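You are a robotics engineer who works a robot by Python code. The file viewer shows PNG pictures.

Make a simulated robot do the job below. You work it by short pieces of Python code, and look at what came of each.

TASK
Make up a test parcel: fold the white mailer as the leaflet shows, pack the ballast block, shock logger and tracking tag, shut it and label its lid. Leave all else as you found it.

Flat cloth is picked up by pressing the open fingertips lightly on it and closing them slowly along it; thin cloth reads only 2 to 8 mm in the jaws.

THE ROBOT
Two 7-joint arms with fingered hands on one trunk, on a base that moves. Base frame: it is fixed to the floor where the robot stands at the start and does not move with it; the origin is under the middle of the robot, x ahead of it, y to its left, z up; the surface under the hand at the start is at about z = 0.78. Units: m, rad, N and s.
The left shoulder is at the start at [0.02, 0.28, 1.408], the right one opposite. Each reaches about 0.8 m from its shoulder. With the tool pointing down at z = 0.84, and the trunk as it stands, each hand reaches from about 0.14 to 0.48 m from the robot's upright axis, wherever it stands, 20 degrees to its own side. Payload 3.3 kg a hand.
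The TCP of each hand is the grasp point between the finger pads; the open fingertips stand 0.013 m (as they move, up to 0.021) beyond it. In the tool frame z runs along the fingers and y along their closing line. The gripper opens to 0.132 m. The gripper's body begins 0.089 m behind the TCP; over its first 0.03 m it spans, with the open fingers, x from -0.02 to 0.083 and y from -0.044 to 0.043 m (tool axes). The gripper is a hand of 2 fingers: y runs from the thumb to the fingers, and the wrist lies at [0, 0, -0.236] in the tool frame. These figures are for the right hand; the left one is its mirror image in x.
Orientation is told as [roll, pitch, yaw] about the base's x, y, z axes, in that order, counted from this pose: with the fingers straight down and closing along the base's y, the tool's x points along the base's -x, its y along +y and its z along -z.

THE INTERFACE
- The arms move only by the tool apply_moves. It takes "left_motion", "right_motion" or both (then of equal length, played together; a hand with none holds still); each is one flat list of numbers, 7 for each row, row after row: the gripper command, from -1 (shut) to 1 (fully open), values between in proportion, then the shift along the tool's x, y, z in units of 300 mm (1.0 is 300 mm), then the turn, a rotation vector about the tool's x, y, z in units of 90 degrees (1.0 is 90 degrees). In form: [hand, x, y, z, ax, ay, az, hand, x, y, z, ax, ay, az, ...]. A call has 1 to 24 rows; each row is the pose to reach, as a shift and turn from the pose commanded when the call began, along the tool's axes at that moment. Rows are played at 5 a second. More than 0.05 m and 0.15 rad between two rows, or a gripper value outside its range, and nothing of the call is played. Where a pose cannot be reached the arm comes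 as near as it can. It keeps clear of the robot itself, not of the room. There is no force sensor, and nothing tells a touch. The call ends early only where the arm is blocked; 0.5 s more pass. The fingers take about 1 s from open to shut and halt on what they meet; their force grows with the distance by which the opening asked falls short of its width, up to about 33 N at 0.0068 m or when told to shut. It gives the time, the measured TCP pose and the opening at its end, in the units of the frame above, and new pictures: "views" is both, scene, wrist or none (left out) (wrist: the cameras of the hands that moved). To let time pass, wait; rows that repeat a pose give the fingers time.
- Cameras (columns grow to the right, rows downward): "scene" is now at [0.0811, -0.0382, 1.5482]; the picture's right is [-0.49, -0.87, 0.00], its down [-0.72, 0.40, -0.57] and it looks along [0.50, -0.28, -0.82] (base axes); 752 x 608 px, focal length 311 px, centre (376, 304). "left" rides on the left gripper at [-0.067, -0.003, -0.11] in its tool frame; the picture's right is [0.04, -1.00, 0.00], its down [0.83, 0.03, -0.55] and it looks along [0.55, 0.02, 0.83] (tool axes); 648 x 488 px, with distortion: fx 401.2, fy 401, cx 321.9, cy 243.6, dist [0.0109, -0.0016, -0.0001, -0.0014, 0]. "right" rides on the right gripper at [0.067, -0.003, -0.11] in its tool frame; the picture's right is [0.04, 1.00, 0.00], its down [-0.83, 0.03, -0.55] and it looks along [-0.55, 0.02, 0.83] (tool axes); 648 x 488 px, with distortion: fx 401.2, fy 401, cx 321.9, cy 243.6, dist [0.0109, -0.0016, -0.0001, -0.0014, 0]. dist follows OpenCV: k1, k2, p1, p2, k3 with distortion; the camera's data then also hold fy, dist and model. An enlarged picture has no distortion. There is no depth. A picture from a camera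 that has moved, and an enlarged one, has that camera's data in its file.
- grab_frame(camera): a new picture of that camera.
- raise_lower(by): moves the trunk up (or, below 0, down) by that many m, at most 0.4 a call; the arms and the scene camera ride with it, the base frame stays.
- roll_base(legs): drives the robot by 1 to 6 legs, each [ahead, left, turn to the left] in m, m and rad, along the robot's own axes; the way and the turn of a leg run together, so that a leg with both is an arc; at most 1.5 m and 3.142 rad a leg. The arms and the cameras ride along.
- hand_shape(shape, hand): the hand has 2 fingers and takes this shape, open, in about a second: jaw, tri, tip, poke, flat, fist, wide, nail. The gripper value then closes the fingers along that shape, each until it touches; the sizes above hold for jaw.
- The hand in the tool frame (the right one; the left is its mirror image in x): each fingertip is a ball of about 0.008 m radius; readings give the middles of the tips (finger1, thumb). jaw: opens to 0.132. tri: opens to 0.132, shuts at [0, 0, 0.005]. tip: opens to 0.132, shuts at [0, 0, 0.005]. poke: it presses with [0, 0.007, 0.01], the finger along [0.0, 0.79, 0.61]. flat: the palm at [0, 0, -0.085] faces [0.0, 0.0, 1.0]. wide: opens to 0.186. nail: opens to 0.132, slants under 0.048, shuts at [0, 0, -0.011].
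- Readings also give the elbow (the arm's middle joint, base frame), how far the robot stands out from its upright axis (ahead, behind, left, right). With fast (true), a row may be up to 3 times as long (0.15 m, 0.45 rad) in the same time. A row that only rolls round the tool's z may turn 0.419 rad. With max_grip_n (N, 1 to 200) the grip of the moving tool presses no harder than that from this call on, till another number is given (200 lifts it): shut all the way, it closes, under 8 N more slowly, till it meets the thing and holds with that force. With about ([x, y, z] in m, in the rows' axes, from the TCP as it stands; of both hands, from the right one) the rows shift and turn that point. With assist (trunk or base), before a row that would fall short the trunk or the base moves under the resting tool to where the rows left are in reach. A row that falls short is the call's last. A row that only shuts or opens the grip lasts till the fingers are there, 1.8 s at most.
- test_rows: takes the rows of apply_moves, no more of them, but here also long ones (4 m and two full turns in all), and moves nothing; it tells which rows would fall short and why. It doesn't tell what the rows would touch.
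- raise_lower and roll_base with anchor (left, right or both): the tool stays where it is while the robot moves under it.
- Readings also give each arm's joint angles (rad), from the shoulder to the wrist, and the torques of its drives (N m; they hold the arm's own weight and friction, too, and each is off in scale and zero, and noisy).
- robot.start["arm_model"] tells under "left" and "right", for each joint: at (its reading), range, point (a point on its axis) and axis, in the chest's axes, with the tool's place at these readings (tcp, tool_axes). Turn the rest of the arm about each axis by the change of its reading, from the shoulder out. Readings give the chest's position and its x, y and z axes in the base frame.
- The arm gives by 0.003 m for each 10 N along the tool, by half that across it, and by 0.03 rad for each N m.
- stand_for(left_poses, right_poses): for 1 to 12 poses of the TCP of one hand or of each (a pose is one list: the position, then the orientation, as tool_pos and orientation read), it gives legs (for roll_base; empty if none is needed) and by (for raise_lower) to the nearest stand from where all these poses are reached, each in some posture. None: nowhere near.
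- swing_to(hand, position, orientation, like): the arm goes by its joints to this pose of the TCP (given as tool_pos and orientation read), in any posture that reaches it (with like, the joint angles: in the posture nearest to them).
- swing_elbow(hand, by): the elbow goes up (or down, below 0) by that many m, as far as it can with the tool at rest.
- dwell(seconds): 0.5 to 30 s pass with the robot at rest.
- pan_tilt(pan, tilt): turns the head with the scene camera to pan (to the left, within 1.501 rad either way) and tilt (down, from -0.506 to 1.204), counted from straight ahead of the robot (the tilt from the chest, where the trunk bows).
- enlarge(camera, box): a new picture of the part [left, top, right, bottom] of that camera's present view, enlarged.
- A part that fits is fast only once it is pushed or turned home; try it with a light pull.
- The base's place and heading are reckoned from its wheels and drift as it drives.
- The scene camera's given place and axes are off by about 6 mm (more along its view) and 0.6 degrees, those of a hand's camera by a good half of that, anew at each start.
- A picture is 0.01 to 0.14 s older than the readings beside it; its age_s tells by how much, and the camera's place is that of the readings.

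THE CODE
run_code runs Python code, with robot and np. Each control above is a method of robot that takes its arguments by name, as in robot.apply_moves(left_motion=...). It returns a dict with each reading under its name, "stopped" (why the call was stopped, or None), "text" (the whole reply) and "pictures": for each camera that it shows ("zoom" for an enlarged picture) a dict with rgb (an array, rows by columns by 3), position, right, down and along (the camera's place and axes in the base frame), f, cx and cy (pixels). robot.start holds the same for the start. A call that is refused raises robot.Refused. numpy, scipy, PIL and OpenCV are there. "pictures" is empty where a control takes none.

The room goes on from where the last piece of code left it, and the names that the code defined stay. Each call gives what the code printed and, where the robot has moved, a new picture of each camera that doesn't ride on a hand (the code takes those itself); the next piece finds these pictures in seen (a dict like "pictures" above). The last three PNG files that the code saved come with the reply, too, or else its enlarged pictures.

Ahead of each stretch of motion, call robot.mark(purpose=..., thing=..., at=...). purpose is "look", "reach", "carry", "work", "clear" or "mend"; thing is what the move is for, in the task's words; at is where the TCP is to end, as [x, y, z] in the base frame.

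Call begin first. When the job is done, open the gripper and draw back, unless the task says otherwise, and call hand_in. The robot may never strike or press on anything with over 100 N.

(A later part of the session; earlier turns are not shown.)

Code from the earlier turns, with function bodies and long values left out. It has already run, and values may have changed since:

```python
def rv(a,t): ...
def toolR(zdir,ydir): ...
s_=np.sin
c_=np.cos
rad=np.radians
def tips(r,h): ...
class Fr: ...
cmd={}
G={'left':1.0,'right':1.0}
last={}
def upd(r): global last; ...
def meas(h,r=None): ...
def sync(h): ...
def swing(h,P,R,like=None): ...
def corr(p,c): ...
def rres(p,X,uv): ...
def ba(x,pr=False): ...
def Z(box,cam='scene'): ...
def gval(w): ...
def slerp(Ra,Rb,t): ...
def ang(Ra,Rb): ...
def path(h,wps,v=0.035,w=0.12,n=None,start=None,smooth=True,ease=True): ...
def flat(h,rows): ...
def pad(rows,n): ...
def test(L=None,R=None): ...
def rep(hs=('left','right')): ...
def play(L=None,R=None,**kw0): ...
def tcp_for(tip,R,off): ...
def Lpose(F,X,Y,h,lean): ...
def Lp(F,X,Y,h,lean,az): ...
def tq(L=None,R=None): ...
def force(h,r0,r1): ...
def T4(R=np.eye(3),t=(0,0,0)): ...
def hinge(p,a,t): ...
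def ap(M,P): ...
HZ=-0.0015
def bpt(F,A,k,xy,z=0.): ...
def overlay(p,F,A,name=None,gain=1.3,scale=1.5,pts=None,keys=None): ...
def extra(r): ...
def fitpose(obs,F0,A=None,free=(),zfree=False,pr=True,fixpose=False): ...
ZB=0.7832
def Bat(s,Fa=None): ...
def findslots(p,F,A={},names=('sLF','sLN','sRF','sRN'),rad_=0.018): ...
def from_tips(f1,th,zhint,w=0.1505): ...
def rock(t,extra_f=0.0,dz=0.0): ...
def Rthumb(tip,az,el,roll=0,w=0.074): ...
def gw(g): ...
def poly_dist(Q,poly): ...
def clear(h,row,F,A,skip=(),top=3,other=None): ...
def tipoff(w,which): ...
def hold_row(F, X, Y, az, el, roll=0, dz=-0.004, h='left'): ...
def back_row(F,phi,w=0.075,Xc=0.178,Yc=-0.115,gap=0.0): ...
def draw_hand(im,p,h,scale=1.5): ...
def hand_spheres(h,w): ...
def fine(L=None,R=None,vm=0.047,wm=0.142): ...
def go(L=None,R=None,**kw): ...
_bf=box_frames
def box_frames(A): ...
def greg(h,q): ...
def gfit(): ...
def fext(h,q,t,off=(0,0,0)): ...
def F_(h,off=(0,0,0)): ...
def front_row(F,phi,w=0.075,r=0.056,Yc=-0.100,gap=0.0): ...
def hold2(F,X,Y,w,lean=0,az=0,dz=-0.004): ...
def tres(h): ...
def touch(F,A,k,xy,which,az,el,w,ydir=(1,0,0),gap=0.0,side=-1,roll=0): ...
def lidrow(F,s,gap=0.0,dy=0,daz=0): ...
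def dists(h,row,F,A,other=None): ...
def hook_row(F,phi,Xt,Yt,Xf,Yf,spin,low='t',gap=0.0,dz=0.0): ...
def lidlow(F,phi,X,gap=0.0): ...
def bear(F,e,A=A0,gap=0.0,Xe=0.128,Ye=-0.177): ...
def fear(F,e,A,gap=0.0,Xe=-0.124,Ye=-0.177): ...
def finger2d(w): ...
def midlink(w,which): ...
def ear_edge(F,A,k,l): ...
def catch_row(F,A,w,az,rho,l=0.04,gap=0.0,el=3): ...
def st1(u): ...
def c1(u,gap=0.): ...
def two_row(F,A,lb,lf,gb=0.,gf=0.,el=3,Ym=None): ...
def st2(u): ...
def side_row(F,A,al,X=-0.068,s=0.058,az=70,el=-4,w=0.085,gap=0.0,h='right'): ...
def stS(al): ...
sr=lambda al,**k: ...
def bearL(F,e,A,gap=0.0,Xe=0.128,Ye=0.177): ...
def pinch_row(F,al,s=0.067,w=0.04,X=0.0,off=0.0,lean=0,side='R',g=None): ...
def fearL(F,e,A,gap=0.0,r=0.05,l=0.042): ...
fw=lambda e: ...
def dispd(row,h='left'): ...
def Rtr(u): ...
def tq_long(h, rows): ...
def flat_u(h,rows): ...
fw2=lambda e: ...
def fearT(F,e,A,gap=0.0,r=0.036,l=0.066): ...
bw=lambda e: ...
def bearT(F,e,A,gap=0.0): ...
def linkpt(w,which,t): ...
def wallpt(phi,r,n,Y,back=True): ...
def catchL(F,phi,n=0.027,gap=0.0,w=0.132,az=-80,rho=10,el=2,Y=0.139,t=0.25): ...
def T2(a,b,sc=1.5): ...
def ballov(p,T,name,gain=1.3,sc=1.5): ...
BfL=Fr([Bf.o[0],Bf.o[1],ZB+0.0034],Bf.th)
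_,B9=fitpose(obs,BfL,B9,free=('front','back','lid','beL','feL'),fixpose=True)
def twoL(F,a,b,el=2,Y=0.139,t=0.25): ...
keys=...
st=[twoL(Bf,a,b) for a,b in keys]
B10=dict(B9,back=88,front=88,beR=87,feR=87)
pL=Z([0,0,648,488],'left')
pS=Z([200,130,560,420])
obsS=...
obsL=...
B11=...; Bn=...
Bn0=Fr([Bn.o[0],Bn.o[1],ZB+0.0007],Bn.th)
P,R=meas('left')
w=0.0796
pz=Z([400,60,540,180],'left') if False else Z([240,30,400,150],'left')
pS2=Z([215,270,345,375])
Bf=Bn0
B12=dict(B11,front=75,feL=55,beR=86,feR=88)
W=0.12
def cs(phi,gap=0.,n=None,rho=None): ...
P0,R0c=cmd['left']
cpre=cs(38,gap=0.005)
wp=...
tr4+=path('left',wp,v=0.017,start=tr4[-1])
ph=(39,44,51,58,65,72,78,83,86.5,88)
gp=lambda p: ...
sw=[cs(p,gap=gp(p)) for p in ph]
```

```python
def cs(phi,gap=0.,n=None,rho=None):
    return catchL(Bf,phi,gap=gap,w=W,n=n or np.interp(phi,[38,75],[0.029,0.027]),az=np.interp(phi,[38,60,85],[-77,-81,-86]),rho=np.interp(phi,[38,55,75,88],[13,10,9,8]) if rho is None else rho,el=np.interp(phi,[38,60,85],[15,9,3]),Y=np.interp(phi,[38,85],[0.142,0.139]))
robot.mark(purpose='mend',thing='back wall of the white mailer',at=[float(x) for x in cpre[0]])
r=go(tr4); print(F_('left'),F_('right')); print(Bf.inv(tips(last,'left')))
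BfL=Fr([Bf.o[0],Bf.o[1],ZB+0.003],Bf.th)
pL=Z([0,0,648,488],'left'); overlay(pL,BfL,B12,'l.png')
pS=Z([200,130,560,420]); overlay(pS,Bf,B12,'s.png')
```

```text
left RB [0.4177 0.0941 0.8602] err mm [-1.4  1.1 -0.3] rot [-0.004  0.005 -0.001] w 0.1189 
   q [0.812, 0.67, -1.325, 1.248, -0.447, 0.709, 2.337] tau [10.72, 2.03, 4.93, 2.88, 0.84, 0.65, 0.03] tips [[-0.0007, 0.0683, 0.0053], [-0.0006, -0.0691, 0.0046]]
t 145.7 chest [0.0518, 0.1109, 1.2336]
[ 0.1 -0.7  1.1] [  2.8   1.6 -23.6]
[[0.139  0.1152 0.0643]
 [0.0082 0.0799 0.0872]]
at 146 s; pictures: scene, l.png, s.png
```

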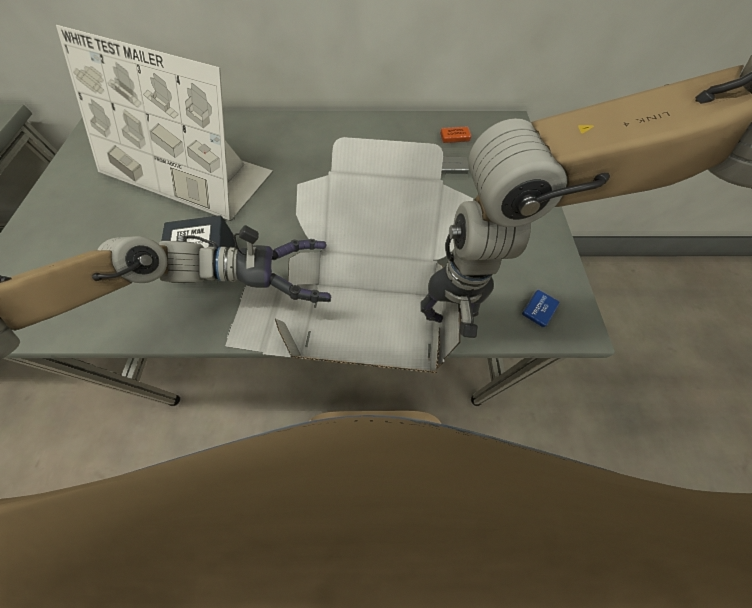

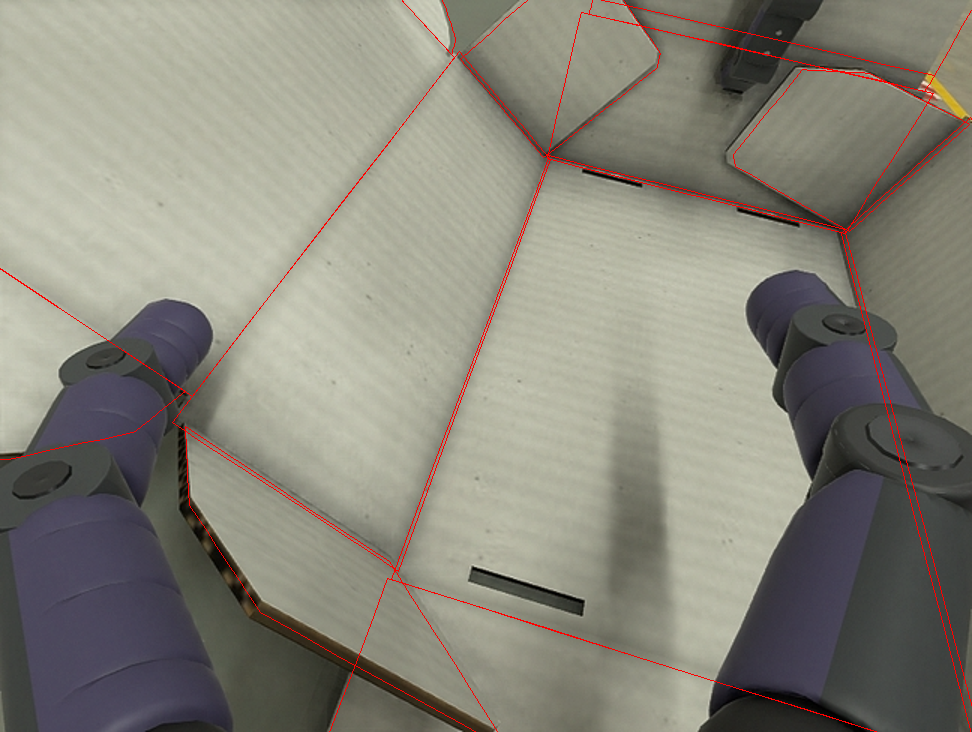

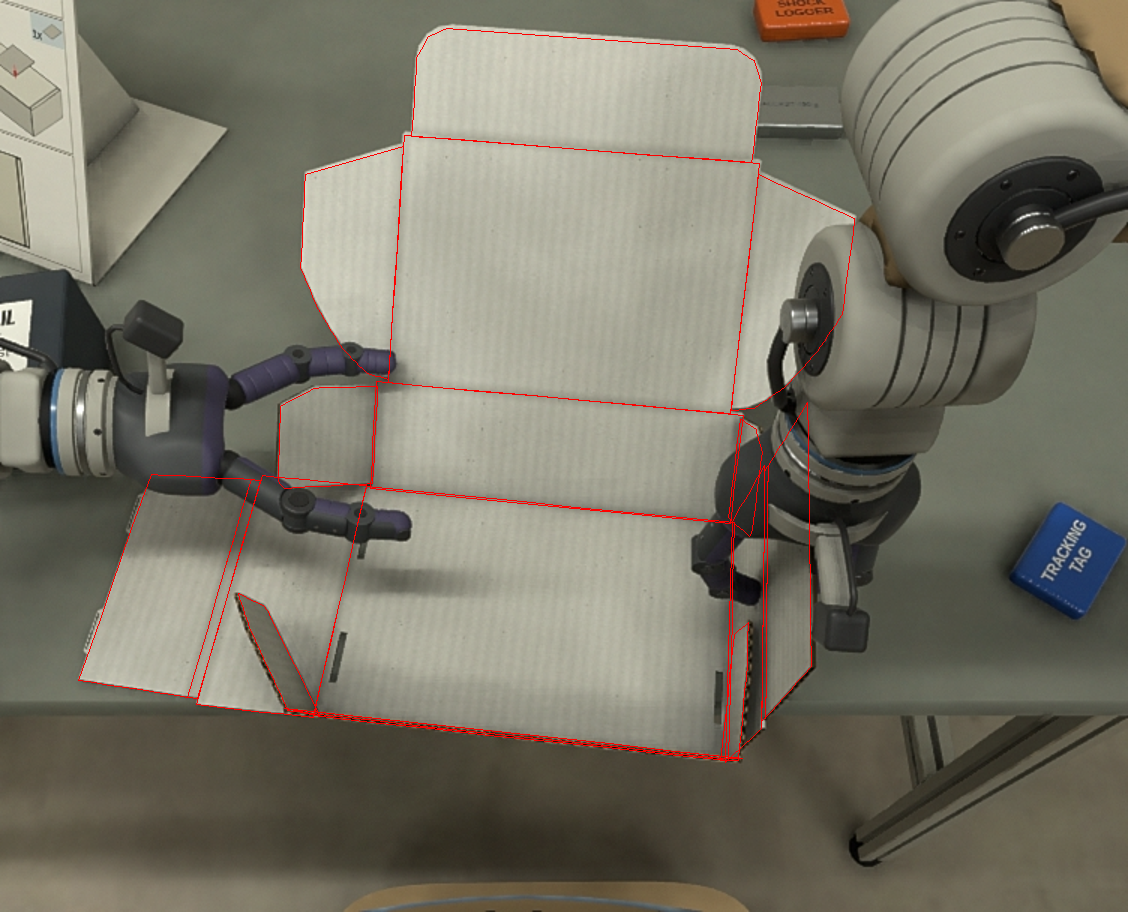

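```python
sw=[cs(p,gap=gp(p)) for p in ph]
robot.mark(purpose='work',thing='back wall of the white mailer',at=[float(x) for x in sw[-1][0]])
r=go(sw); print(F_('left'),F_('right')); print(Bf.inv(tips(last,'left')))
B13=dict(B12,back=86,beL=65)
pL=Z([0,0,648,488],'left'); overlay(pL,BfL,B13,'l.png')
pS=Z([200,130,560,420]); overlay(pS,Bf,B13,'s.png')
pS2=Z([215,260,345,365]); overlay(pS2,Bf,B13,'z.png')
```

```text
left RB [0.3412 0.1087 0.8673] err mm [-1.  -1.   2.1] rot [-0.005 -0.009 -0.003] w 0.1214 
   q [0.719, 0.714, -1.381, 1.225, -0.426, 1.033, 2.15] tau [7.06, 3.37, 1.8, 1.68, -0.21, -0.33, 0.33] tips [[0.0005, 0.0672, 0.0066], [-0.0006, -0.0691, 0.0046]]
t 147.9 chest [0.0513, 0.111, 1.2336]
[-1.8 -0.6 -4.8] [  2.6   1.6 -23.5]
[[ 0.0619  0.1064  0.0741]
 [-0.0729  0.0985  0.0925]]
at 148 s; pictures: scene, l.png, s.png, z.png
```

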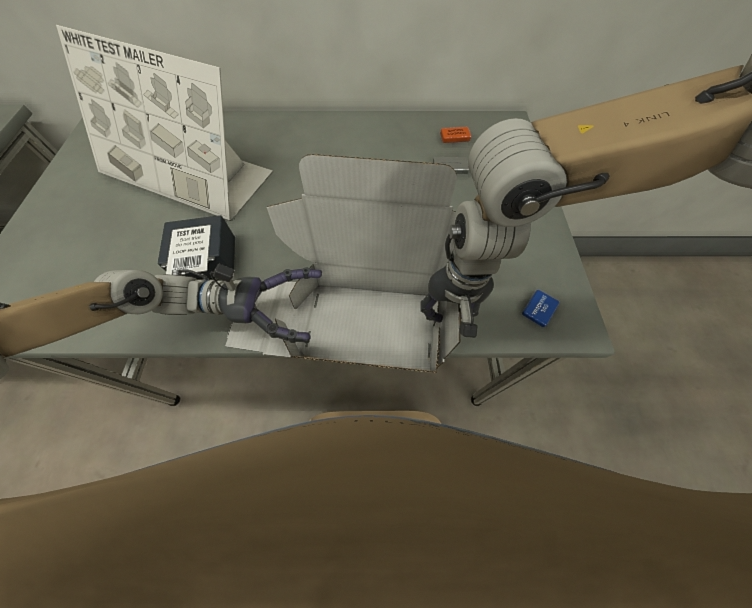

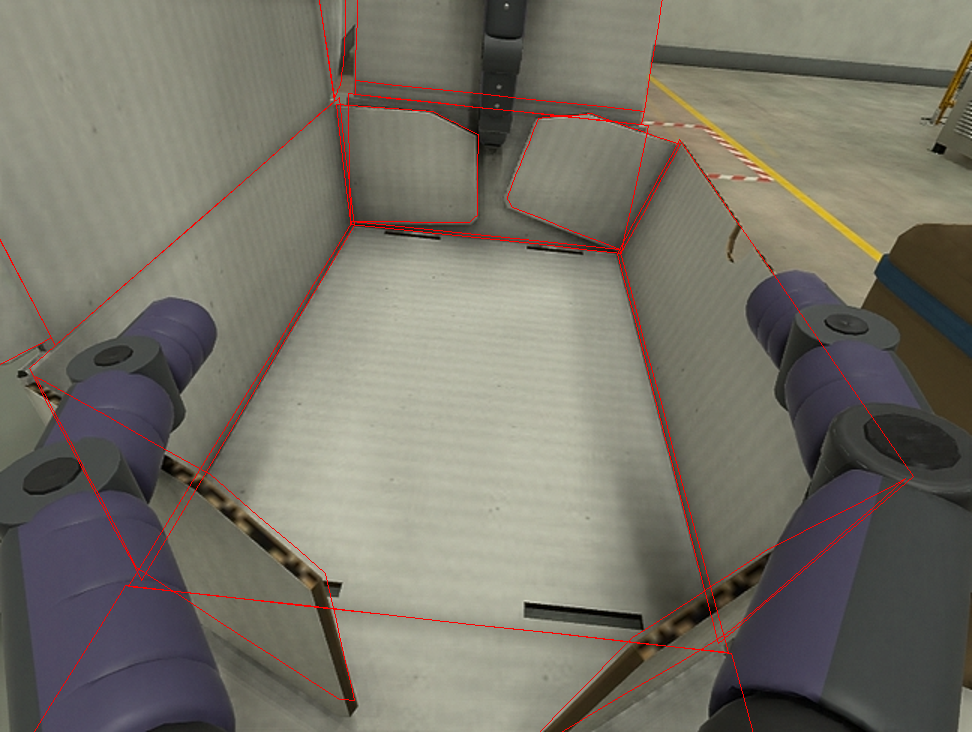

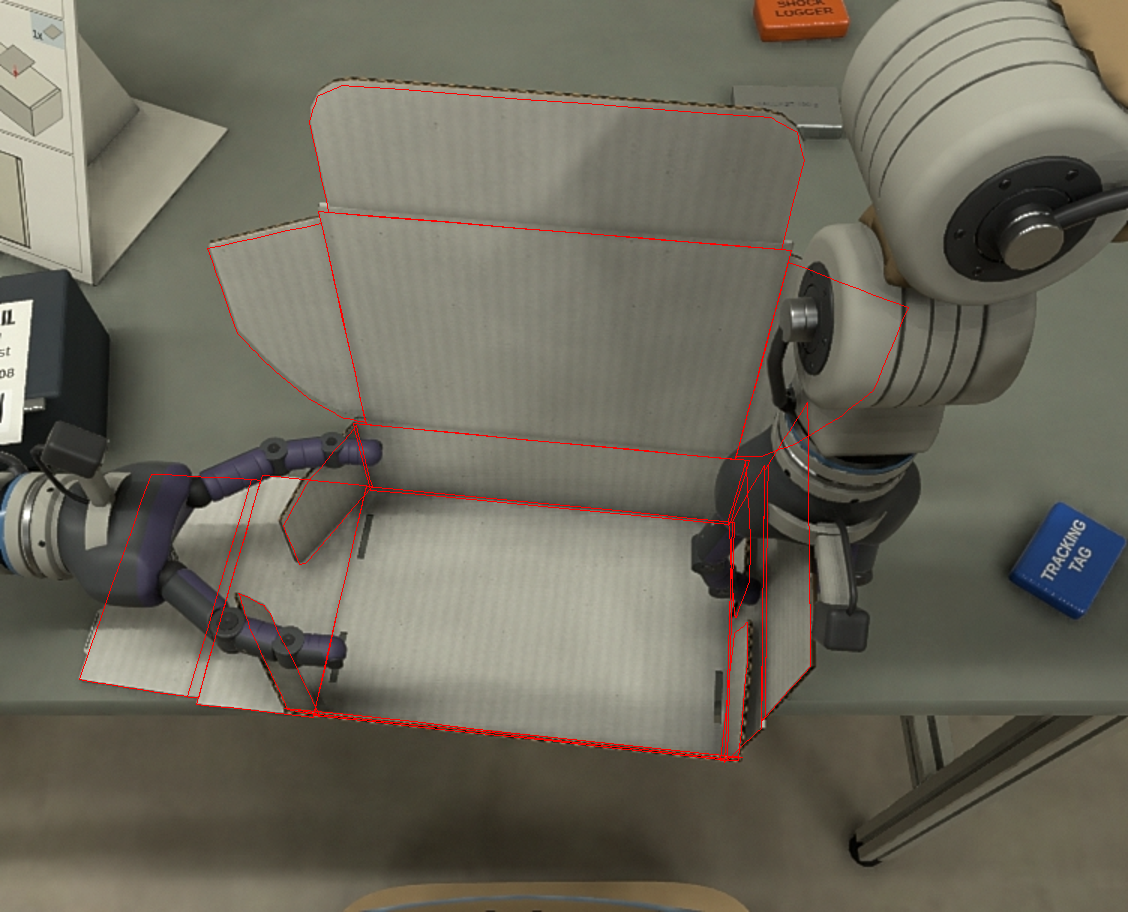

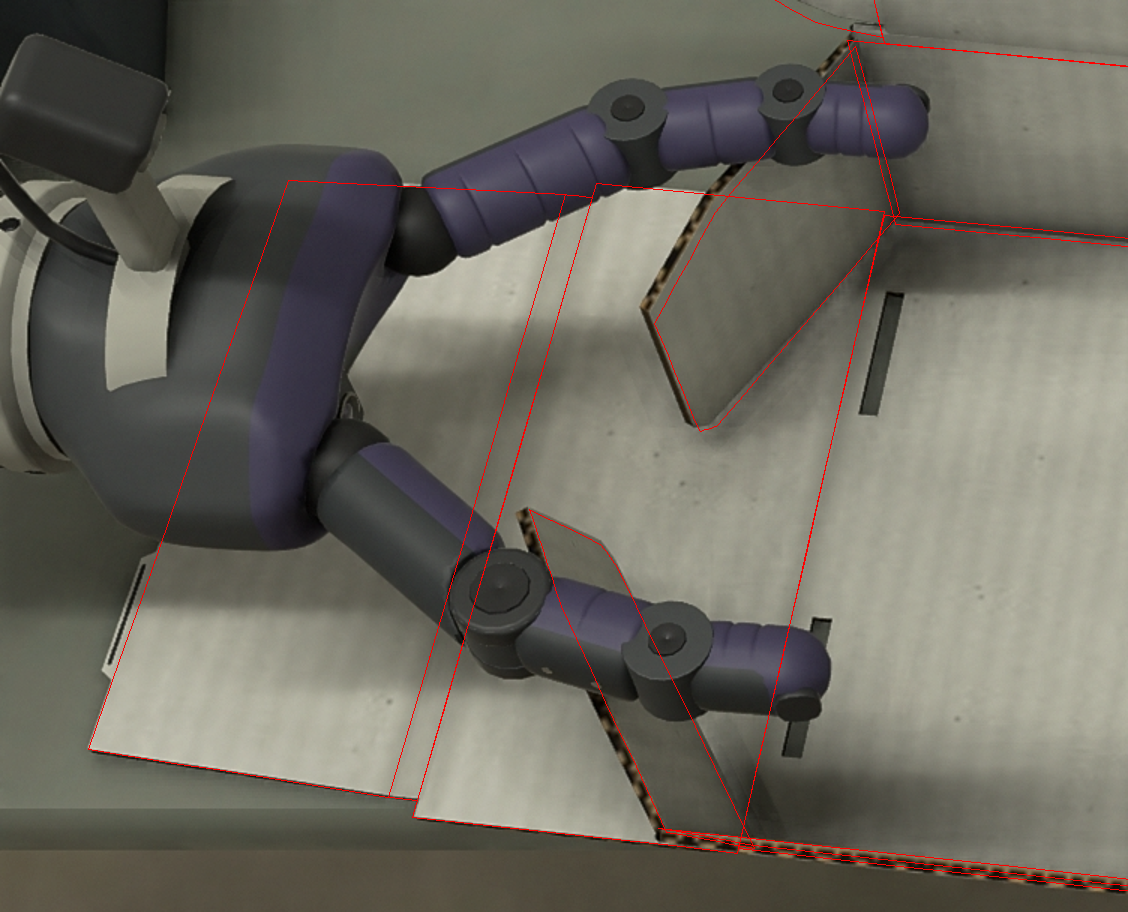

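```python
Ph,Rh=cmd['left']; gh=G['left']
piv=Ph+Rh@linkpt(W,'f',0.25); axis=Bf.R@np.array([0,1.,0])
def rollrow(zt,dz=0.,dx=0.):
    tq_=Ph+Rh@linkpt(W,'t',0.7)
    from scipy.optimize import brentq
    f=lambda a:Bf.inv(piv+rv(axis,a)@(tq_-piv))[2]+dz-zt
    a=brentq(f,-0.4,0.4); Q=rv(axis,a)
    return (piv+Q@(Ph-piv)+Bf.R@[dx,0,dz],Q@Rh,gh)
print(Bf.inv(piv),Bf.inv(Ph+Rh@linkpt(W,'t',0.7)))
rows=[rollrow(0.088),rollrow(0.082),rollrow(0.079,-0.0003),rollrow(0.077,-0.0007)]
for r in rows: print(Bf.inv(r[0]+r[1]@linkpt(W,'t',0.7)).round(4),clear('left',r,Bf,B13,top=7))
robot.mark(purpose='work',thing='front wall of the white mailer',at=[float(x) for x in rows[-1][0]])
r=go(rows); print(F_('left'),F_('right')); print(Bf.inv(tips(last,'left')))
B14=dict(B13,front=79)
pL=Z([0,0,648,488],'left'); overlay(pL,BfL,B14,'l.png')
pS2=Z([215,260,345,365]); overlay(pS2,Bf,B14,'z.png')
```

```text
[0.0576 0.139  0.0739] [-0.0677  0.144   0.0917]
[-0.0681  0.144   0.088 ] fhub2-beL -5, fmid-beL -4, thub1-feL 2, fdist-beL 4, tmid-feL 5, tprox-feL 5, fhub1-beL 8
[-0.0687  0.144   0.082 ] fhub2-beL -5, fmid-beL -4, thub1-feL -3, tmid-feL -1, tprox-feL 2, fdist-beL 4, fhub1-beL 8
[-0.0688  0.144   0.079 ] fhub2-beL -5, thub1-feL -5, fmid-beL -5, tmid-feL -4, tprox-feL 0, fdist-beL 4, fhub1-beL 8
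[-0.0689  0.144   0.077 ] thub1-feL -7, fhub2-beL -6, tmid-feL -6, fmid-beL -5, tprox-feL -1, fdist-beL 4, fhub1-beL 8
left RB [0.3413 0.1096 0.8598] err mm [-0.5 -0.1  2.2] rot [-0.004 -0.007 -0.002] w 0.1194 
   q [0.716, 0.7, -1.408, 1.194, -0.382, 1.056, 2.054] tau [6.82, 3.58, 0.68, 0.9, -0.3, -1.18, 0.15] tips [[-0.0001, 0.0674, 0.0049], [-0.0006, -0.0691, 0.0046]]
t 149.2 chest [0.0515, 0.1106, 1.2333]
[-0.8 -1.7 -8.4] [  2.7   1.5 -23.5]
[[ 0.0626  0.1091  0.0746]
 [-0.0735  0.0993  0.0776]]
at 149 s; pictures: scene, l.png, z.png
```

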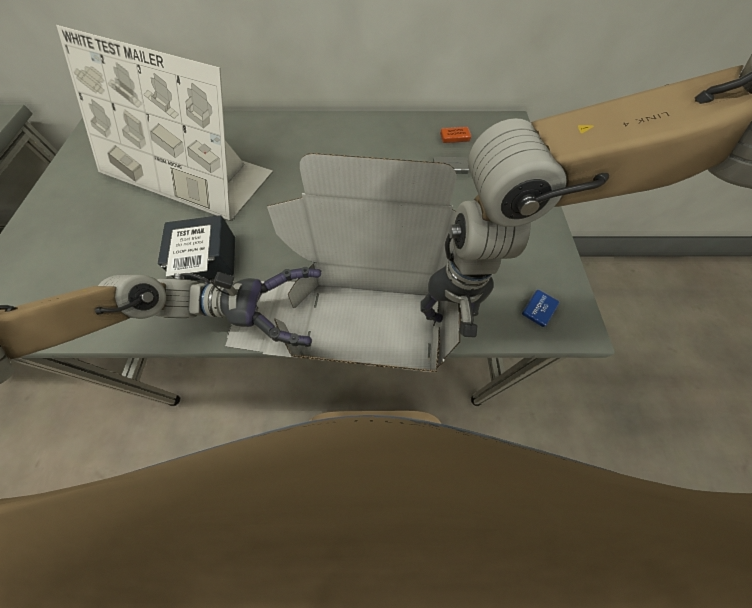

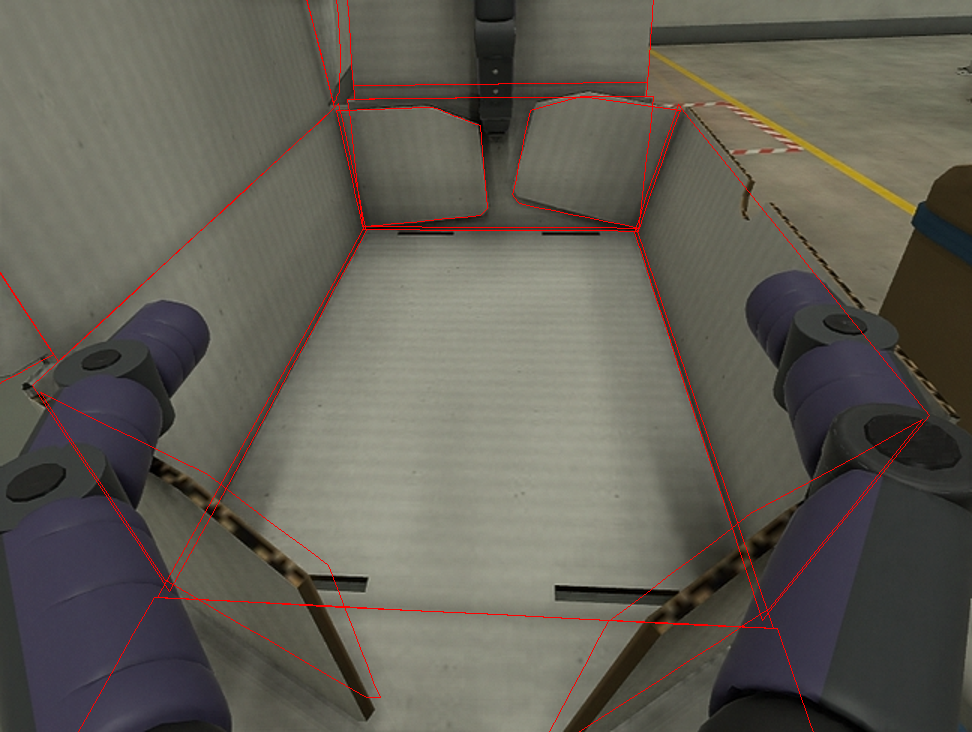

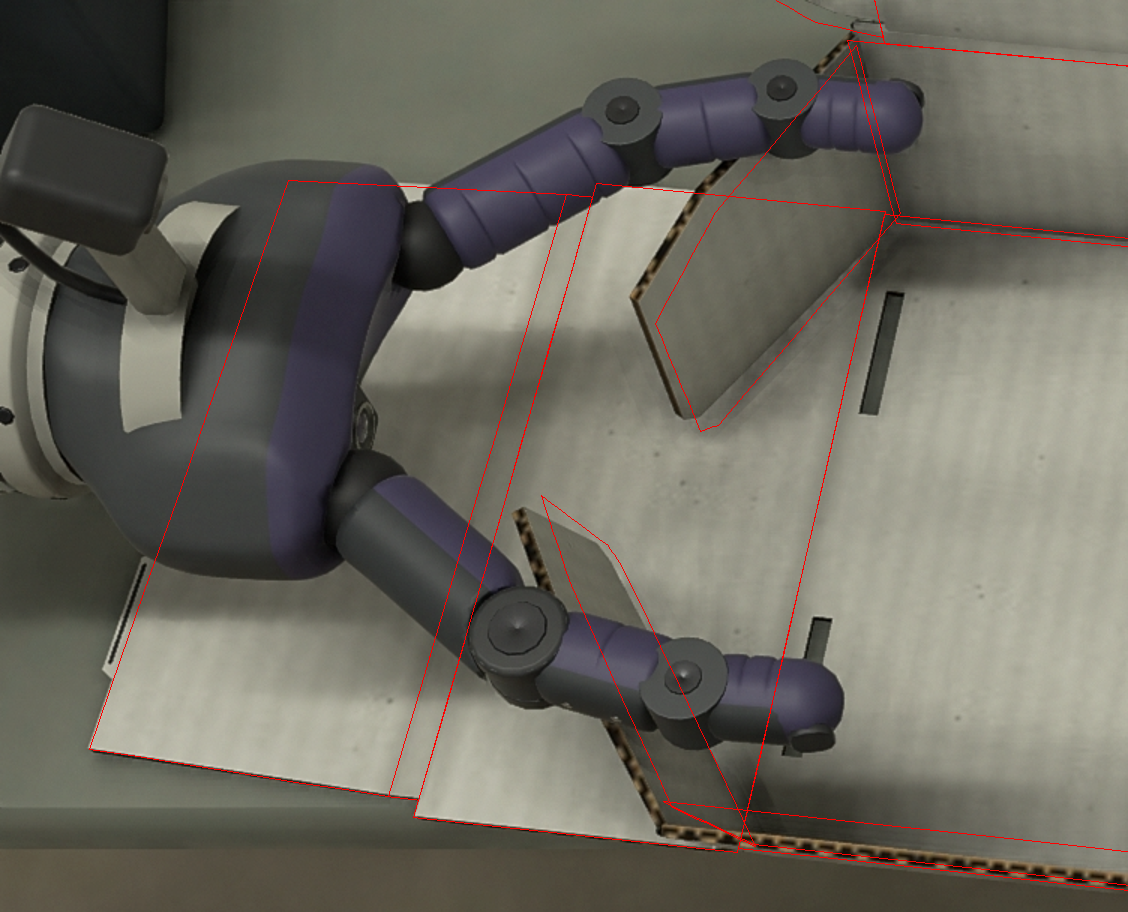

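```python
def ABrow(F,Aq,Bq,sg=-1,X=0.0,lean=0.,g=None):
    # (u,z): u inward from the side crease; A = finger1 (inner), B = thumb (outer)
    a=np.array([X,sg*(0.1265-Aq[0]),Aq[1]]); b=np.array([X,sg*(0.1265-Bq[0]),Bq[1]]); d=np.linalg.norm(a-b); y=(a-b)/d
    z=np.cross([sg,0,0],y) if True else None
    z=z*c_(rad(lean))+np.array([s_(rad(lean)),0,0])
    R=F.r(toolR(z,y)); return (F.p((a+b)/2)-R@[0,0,0.005],R,gval(d-0.017) if g is None else g)
def Btau(F,Bq,tau,w,sg=-1,X=0.0,**k):
    d=w+0.017; return ABrow(F,(Bq[0]+d*c_(rad(tau)),Bq[1]+d*s_(rad(tau))),Bq,sg,X,**k)
def chainA(al,b1,b2,rho,off=0.0087):
    a=rad(al); c1=np.array([-0.0735*c_(a),-0.0015+0.0735*s_(a)]); dv=lambda t:np.array([-c_(t),s_(t)])
    c2=c1+0.0068*dv(a+rad(b1)); t=a+rad(b1+b2); nrm=np.array([-s_(t),-c_(t)])
    return c2+rho*dv(t)+off*nrm
_bf0=globals().get('_bf0',_bf)
def _bf(A):
    M=_bf0(A)
    for s,n in((1,'L'),(-1,'R')):
        if 'b1'+n in A:
            M['sp'+n]=M['side'+n]@hinge([0,s*0.2,HZ],[s,0,0],A['b1'+n]); M['in'+n]=M['sp'+n]@hinge([0,s*0.2068,HZ],[s,0,0],A.get('b2'+n,0.))
    return M
Pr,Rr=cmd['right']; print(Bf.inv(Pr),(Bf.R.T@Rr).round(2),Bf.inv(tips(last,'right')))
t0=Btau(Bf,(-0.0148,0.0635),0,0.0); print(Bf.inv(t0[0]),(Bf.R.T@t0[1]).round(2))
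B15=dict(B13,beL=60,front=75)
pk=[(7,0.014,(-0.0175,0.066),82),(15,0.038,(-0.021,0.0665),79),(23,0.062,(-0.023,0.066),77),(31,0.086,(-0.023,0.065),77),(39,0.105,(-0.023,0.064),77),(47,0.105,(-0.022,0.063),78),(55,0.105,(-0.02,0.062),79.5),(63,0.105,(-0.018,0.061),81),(71,0.105,(-0.016,0.060),83),(79,0.105,(-0.014,0.059),85),(87,0.105,(-0.012,0.058),87),(93,0.105,(-0.0105,0.0575),88.5),(95,0.085,(-0.0105,0.057),88.5),(95,0.066,(-0.0105,0.0565),88.5)]
pv=[Btau(Bf,b,t,w) for t,w,b,a in pk]
Lrow=cmd['left']+(G['left'],)
for r,k in zip(pv,pk): print(k[0],Bf.inv(r[0]).round(3),clear('right',r,Bf,dict(B15,sideR=k[3]),top=5))
split=lambda b:(min(b,95.),max(b-95.,0.)) if b<150 else (95-(b-150)/6,b-95+(b-150)/6)
rho_=lambda b:float(np.interp(b,[0,22,50,90,135,175],[0.060,0.054,0.050,0.048,0.044,0.040]))
zB=lambda b:float(np.interp(b,[0,50,90,135,175],[0.0565,0.055,0.052,0.042,0.034]))
def rollR(b,al=89.5): return ABrow(Bf,chainA(al,*split(b),rho_(b)),(-0.0102,zB(b)))
for b in (0,10,22,36,50,65,80,95,110,125,140,155,170):
    r=rollR(b); b1,b2=split(b); print(b,Bf.inv(r[0]).round(3),'w %.3f el %.0f'%(gw(r[2]),np.degrees(np.arcsin(-r[1][2,2]))),clear('right',r,Bf,dict(B15,sideR=89.5,b1R=b1,b2R=b2),top=5))
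print(tq(None,fine(None,pv+[rollR(b) for b in (0,50,95,140,170)])[1]))
print(tq(None,fine(None,pv)[1]))
```

```text
[ 0.0009 -0.1352  0.0573] [[-1.   -0.05 -0.  ]
 [-0.05  1.    0.02]
 [ 0.    0.02 -1.  ]] [[ 0.0017 -0.1274  0.063 ]
 [ 0.0028 -0.1385  0.0625]]
[-0.     -0.1328  0.0685] [[-1. -0.  0.]
 [ 0.  1.  0.]
 [ 0.  0. -1.]]
7 [-0.    -0.129  0.073] ttip-sideR -3, ttip-spR -1, tdist-spR 3, tdist-inR 3, ttip-inR 4
15 [-0.    -0.122  0.078] ttip-sideR -3, ttip-spR -2, ttip-inR 2, tdist-spR 3, tdist-inR 3
23 [ 0.    -0.115  0.086] ttip-sideR -3, ttip-spR -3, ttip-inR 2, tdist-spR 2, tdist-inR 2
31 [-0.    -0.108  0.096] ttip-sideR -3, ttip-spR -2, tdist-spR 2, tdist-inR 2, ttip-inR 2
39 [ 0.    -0.105  0.106] ttip-sideR -3, ttip-spR -2, tdist-spR 2, tdist-inR 2, tdist-sideR 3
47 [-0.    -0.111  0.111] ttip-sideR -2, ttip-spR -1, tdist-spR 4, tdist-inR 4, tdist-sideR 4
55 [ 0.    -0.116  0.115] ttip-sideR -2, ttip-spR 0, tdist-spR 5, tdist-sideR 5, ttip-inR 6
63 [-0.    -0.121  0.118] ttip-sideR -2, ttip-spR 2, tdist-sideR 7, tdist-spR 7, ttip-inR 7
71 [ 0.    -0.127  0.119] ttip-sideR -2, ttip-spR 3, ttip-beR 7, tdist-sideR 8, ttip-inR 9
79 [ 0.    -0.134  0.12 ] ttip-sideR -1, ttip-spR 4, ttip-beR 6, tdist-sideR 9, ttip-inR 10
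87 [ 0.    -0.14   0.119] ttip-sideR -1, ttip-beR 4, ttip-spR 6, tdist-sideR 10, ttip-inR 12
93 [ 0.    -0.145  0.118] ttip-sideR -1, ttip-beR 3, ttip-spR 7, tdist-sideR 10, tdist-beR 11
95 [ 0.    -0.146  0.107] ttip-sideR -0, ttip-beR 3, ttip-spR 7, ftip-inR 8, tdist-sideR 10
95 [-0.    -0.146  0.097] ttip-sideR -0, ttip-beR 3, ftip-inR 4, ttip-spR 7, tdist-sideR 9
0 [ 0.    -0.142  0.098] w 0.065 el 0 ftip-inR -1, ttip-sideR 0, ttip-beR 3, ttip-spR 8, fdist-inR 9
10 [ 0.    -0.136  0.097] w 0.064 el 8 ftip-inR -1, ttip-sideR 0, ttip-beR 3, ttip-spR 8, fdist-inR 9
22 [-0.    -0.13   0.095] w 0.063 el 17 ftip-inR -1, ttip-sideR -0, ttip-beR 3, ttip-spR 8, fdist-inR 9
36 [ 0.    -0.123  0.093] w 0.062 el 28 ftip-inR -1, ttip-sideR -0, ttip-beR 3, ttip-spR 9, fdist-inR 9
50 [ 0.    -0.117  0.088] w 0.060 el 38 ftip-inR -1, ttip-sideR -0, ttip-beR 2, ttip-spR 9, fdist-inR 9
65 [-0.    -0.112  0.083] w 0.058 el 48 ftip-inR -1, ttip-sideR -1, ttip-beR 2, tdist-sideR 9, fdist-inR 9
80 [ 0.    -0.108  0.076] w 0.056 el 59 ftip-inR -1, ttip-sideR -1, ttip-beR 2, tdist-sideR 8, tdist-beR 9
95 [ 0.    -0.106  0.068] w 0.052 el 68 ftip-inR -1, ttip-sideR -1, ttip-beR 2, tdist-sideR 7, tdist-beR 8
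110 [-0.    -0.107  0.061] w 0.048 el 75 ftip-inR -1, ttip-sideR -1, ttip-beR 2, tdist-sideR 6, tdist-beR 7
125 [-0.    -0.108  0.054] w 0.042 el 81 ftip-inR -1, ttip-sideR -1, ttip-beR 2, tdist-sideR 5, tdist-beR 6
140 [-0.    -0.111  0.048] w 0.034 el 87 ftip-inR -2, ttip-sideR -1, ttip-beR 1, tdist-sideR 5, tdist-beR 6
155 [ 0.    -0.115  0.043] w 0.025 el 89 ftip-inR -2, ttip-sideR -1, ttip-beR 1, tdist-sideR 5, tdist-beR 5
170 [-0.    -0.12   0.039] w 0.015 el 88 ftip-inR -2, ttip-sideR -1, ttip-beR 1, tdist-sideR 5, tdist-beR 5
every row is in reach
every row is in reach
at 149 s; pictures: scene
```

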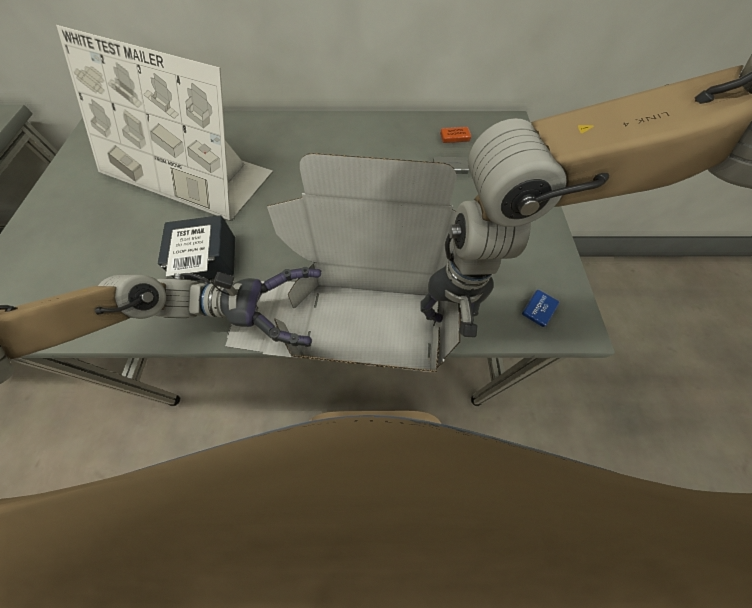

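```python
half=((Pr+t0[0])/2,slerp(Rr,t0[1],0.5),-1)
rows=[half,(t0[0],t0[1],-1)]+pv[:12]
robot.mark(purpose='reach',thing='right inner wall of the white mailer',at=[float(x) for x in rows[-1][0]])
r=go(R=rows); print(F_('left'),F_('right')); print(Bf.inv(tips(last,'right')),Bf.inv(tips(last,'left')))
B16=dict(B15,sideR=88.5)
pL=Z([0,0,648,488],'left'); overlay(pL,BfL,B16,'l.png')
pS=Z([200,130,560,420]); overlay(pS,Bf,B16,'s.png')
pr=Z([0,0,648,488],'right'); overlay(pr,Bf,B16,'r.png')
```

```text
right RB [ 0.3166 -0.1422  0.9014] err mm [-0.1  1.2 -0.7] rot [-0.002 -0.001  0.   ] w 0.1042 
   q [0.696, 0.941, -1.695, 1.527, 0.342, 0.937, 0.855] tau [5.68, 3.1, 2.22, 4.27, 0.79, 0.37, -0.08] tips [[0.0, 0.0601, 0.0047], [-0.0008, -0.0614, 0.0038]]
t 153.2 chest [0.0525, 0.1091, 1.234]
[-1.9 -1.  -5.7] [-0.8  4.8 -0.8]
[[-0.0003 -0.1423  0.1778]
 [ 0.0006 -0.1371  0.0564]] [[ 0.0504  0.105   0.0726]
 [-0.0593  0.0976  0.0753]]
at 154 s; pictures: scene, l.png, s.png, r.png
```

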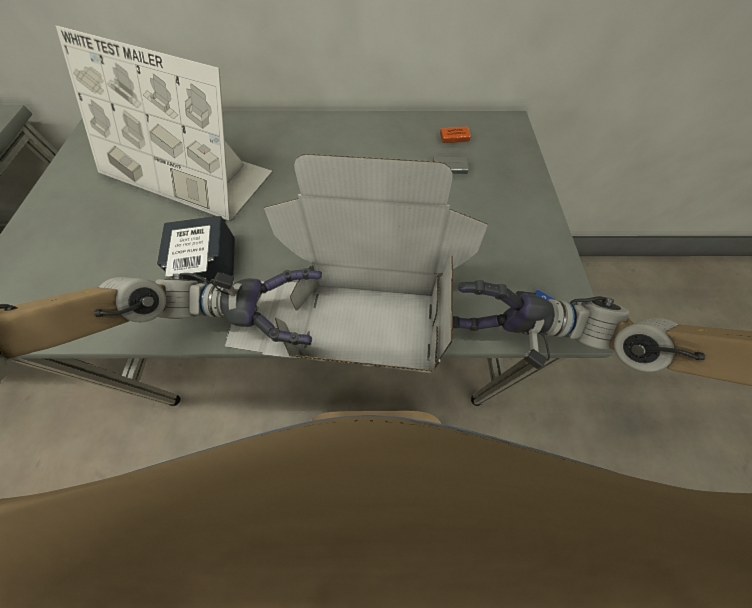

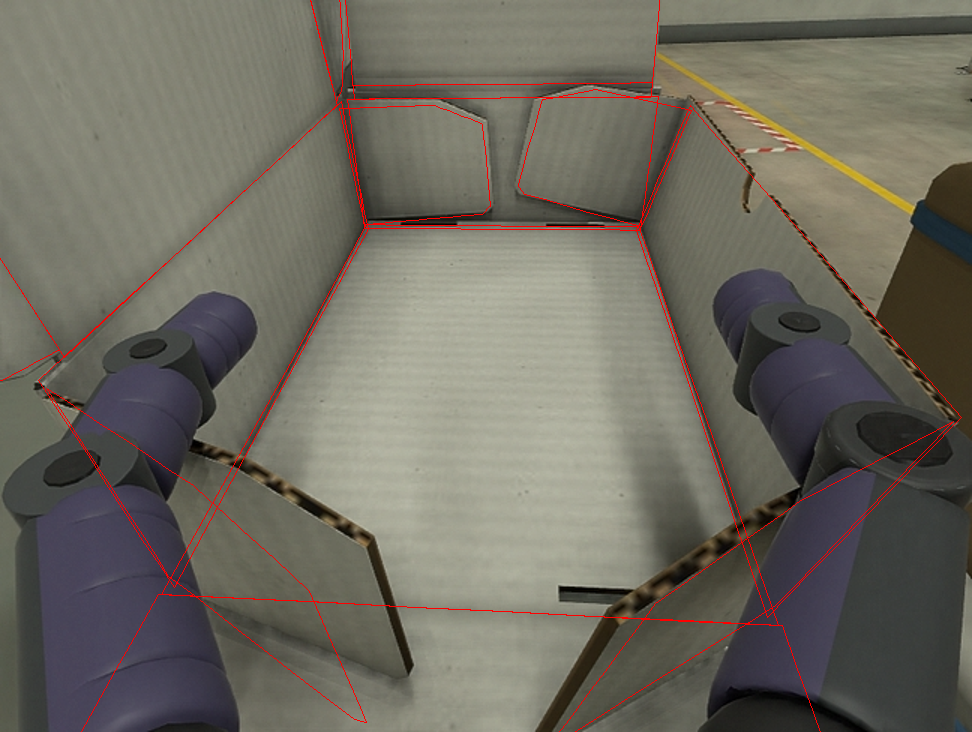

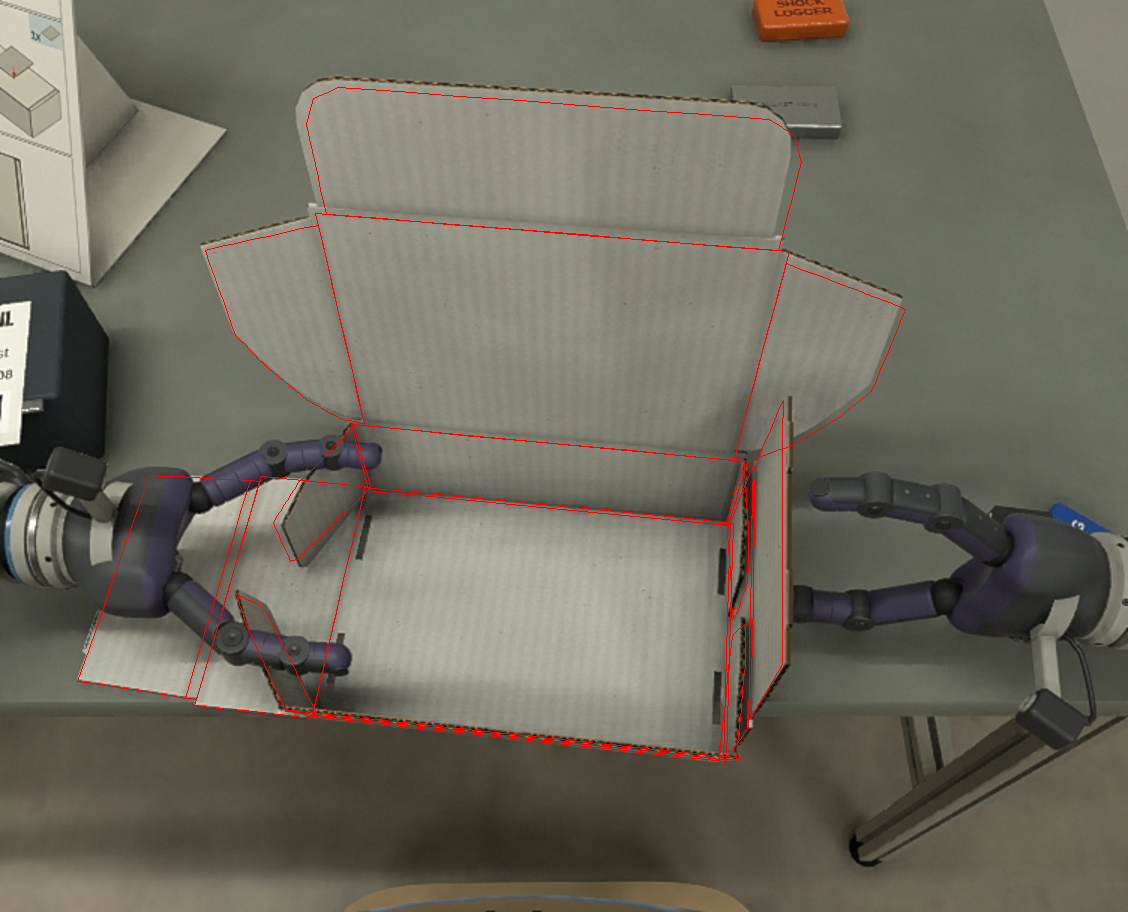

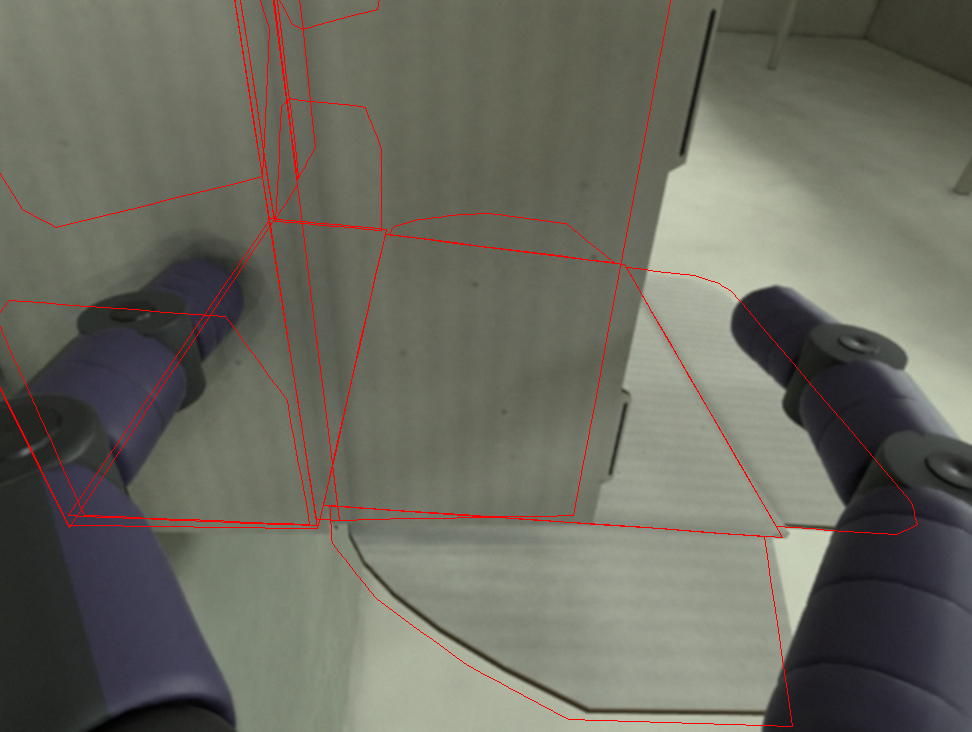

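```python
print(last['text'][:900])
pL2=Z([0,0,648,488],'left'); ballov(pL2,tips(last,'left'),'l.png')
r=robot.test_rows(left_motion=[G['left'],0,0,0,0,0,0]); print(r['text'])
print(G, gw(G['left']))
print([k for k in robot.start.keys()])
```

```text
time: 153.2
left_tool_pos: [0.3962, 0.1924, 0.8586]
left_orientation: [-0.441, -1.522, -1.257]
left_width: 0.1127
left_shape: jaw
left_fingertips: [[0.0006, 0.053, 0.008], [0.0003, -0.057, 0.0074]]
left_joint angles: [0.74, 0.707, -1.485, 1.201, -0.269, 1.065, 2.131]
left_joint torques: [6.15, 2.48, 1.35, 0.81, -0.19, -0.41, 0.01]
left_elbow: [0.2636, 0.5455, 1.0536]
right_tool_pos: [0.3488, -0.0562, 0.9014]
right_orientation: [1.621, -0.001, -0.199]
right_width: 0.1042
right_shape: jaw
right_fingertips: [[0.0, 0.0601, 0.0047], [-0.0008, -0.0614, 0.0038]]
right_joint angles: [0.696, 0.941, -1.695, 1.527, 0.342, 0.937, 0.855]
right_joint torques: [5.68, 3.1, 2.22, 4.27, 0.79, 0.37, -0.08]
right_elbow: [0.1486, -0.3993, 1.0813]
right joints allow a turn about the tool's z of: [2.967, -4.363]
trunk travel left (down, up): [-0.515, 0.245]
robot x, y, heading: [0.0451, 0.1118, -0.083]
stands 
every row is in reach
left fingertips at the last pose, as now bent (base frame): [[0.458, 0.179, 0.855], [0.327, 0.196, 0.859]]
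{'left': 0.8181818181818181, 'right': 0.590909090909091} 0.12
['stopped', 'text', 'time', 'left_tool_pos', 'left_orientation', 'left_width', 'left_shape', 'left_fingertips', 'left_joint angles', 'left_joint torques', 'left_elbow', 'right_tool_pos', 'right_orientation', 'right_width', 'right_shape', 'right_fingertips', 'right_joint angles', 'right_joint torques', 'right_elbow', 'trunk travel left (down, up)', 'robot x, y, heading', 'stands out', 'chest position', 'chest axes', 'head pan, tilt', 'pictures', 'arm_model']
at 154 s; pictures: scene, l.png
```

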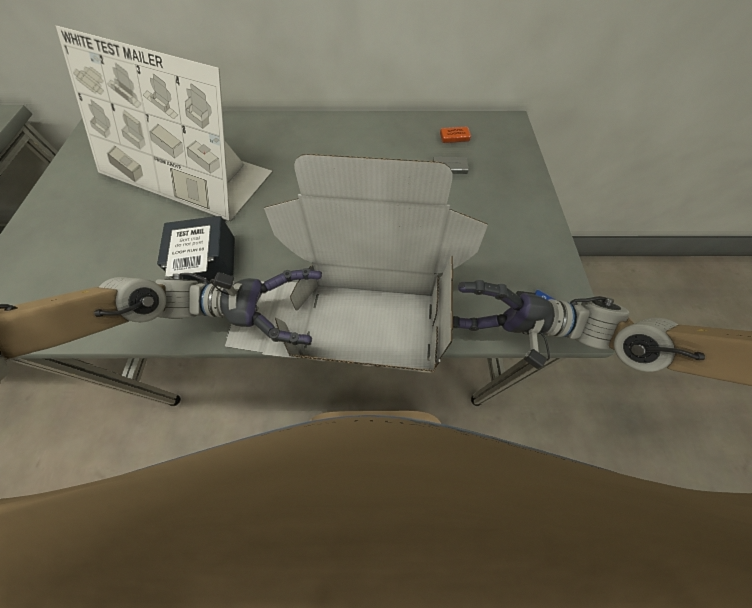

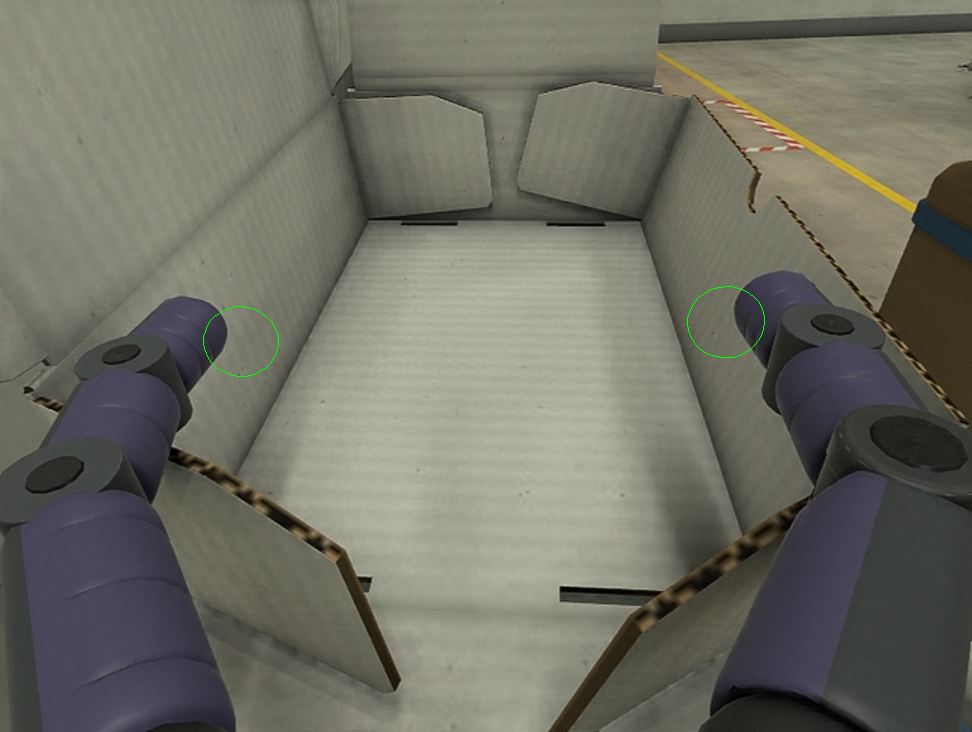

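```python
uB=lambda b:float(np.interp(b,[0,10,95,125],[-0.0125,-0.015,-0.015,-0.0102]))
def rollR(b,al=89.5): return ABrow(Bf,chainA(al,*split(b),rho_(b)),(uB(b),zB(b)))
a0=chainA(89.5,0,0,0.064); pre=ABrow(Bf,(a0[0]-0.002,a0[1]),(-0.011,0.0565))
rows=[pv[12],pre]+[rollR(b) for b in (4,12,22,33,44,54)]
Pl,Rl=cmd['left']
robot.mark(purpose='work',thing='right inner wall of the white mailer',at=[float(x) for x in rows[-1][0]])
r=go([(Pl,Rl,1.0)],rows); print(F_('left'),F_('right')); print(Bf.inv(tips(last,'right')),Bf.inv(tips(last,'left')))
B17=dict(B15,sideR=89.5,b1R=54,b2R=0,beL=65)
pL=Z([0,0,648,488],'left'); overlay(pL,BfL,B17,'l.png')
pS=Z([200,130,560,420]); overlay(pS,Bf,B17,'s.png')
pr=Z([0,0,648,488],'right'); overlay(pr,Bf,B17,'r.png')
```

```text
left RB [0.3419 0.1093 0.8599] err mm [ 0.2 -0.4  2.3] rot [-0.002 -0.013 -0.003] w 0.1319 
   q [0.74, 0.707, -1.485, 1.201, -0.264, 1.063, 2.126] tau [5.77, 3.99, 0.32, 0.06, -0.56, -1.17, 0.25] tips [[-0.0002, 0.0747, 0.0047], [0.0004, -0.075, 0.0048]]
right RB [ 0.3205 -0.118   0.872 ] err mm [ 0.6 -1.8  1. ] rot [ 0.003  0.003 -0.01 ] w 0.0452 
   q [1.272, 0.937, -1.862, 2.054, -0.417, -0.024, 1.014] tau [7.17, -0.17, 3.16, 3.71, 0.9, 0.22, -0.01] tips [[0.0001, 0.0235, 0.002], [0.0, -0.0321, 0.0036]]
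t 156.3 chest [0.0526, 0.1086, 1.2342]
[-1.6  0.1 -9.2] [ 0.4  6.3 -5.8]
[[ 0.0009 -0.102   0.1039]
 [ 0.0005 -0.1388  0.0622]] [[ 0.0706  0.1096  0.0751]
 [-0.0787  0.0986  0.0763]]
at 158 s; pictures: scene, l.png, s.png, r.png
```

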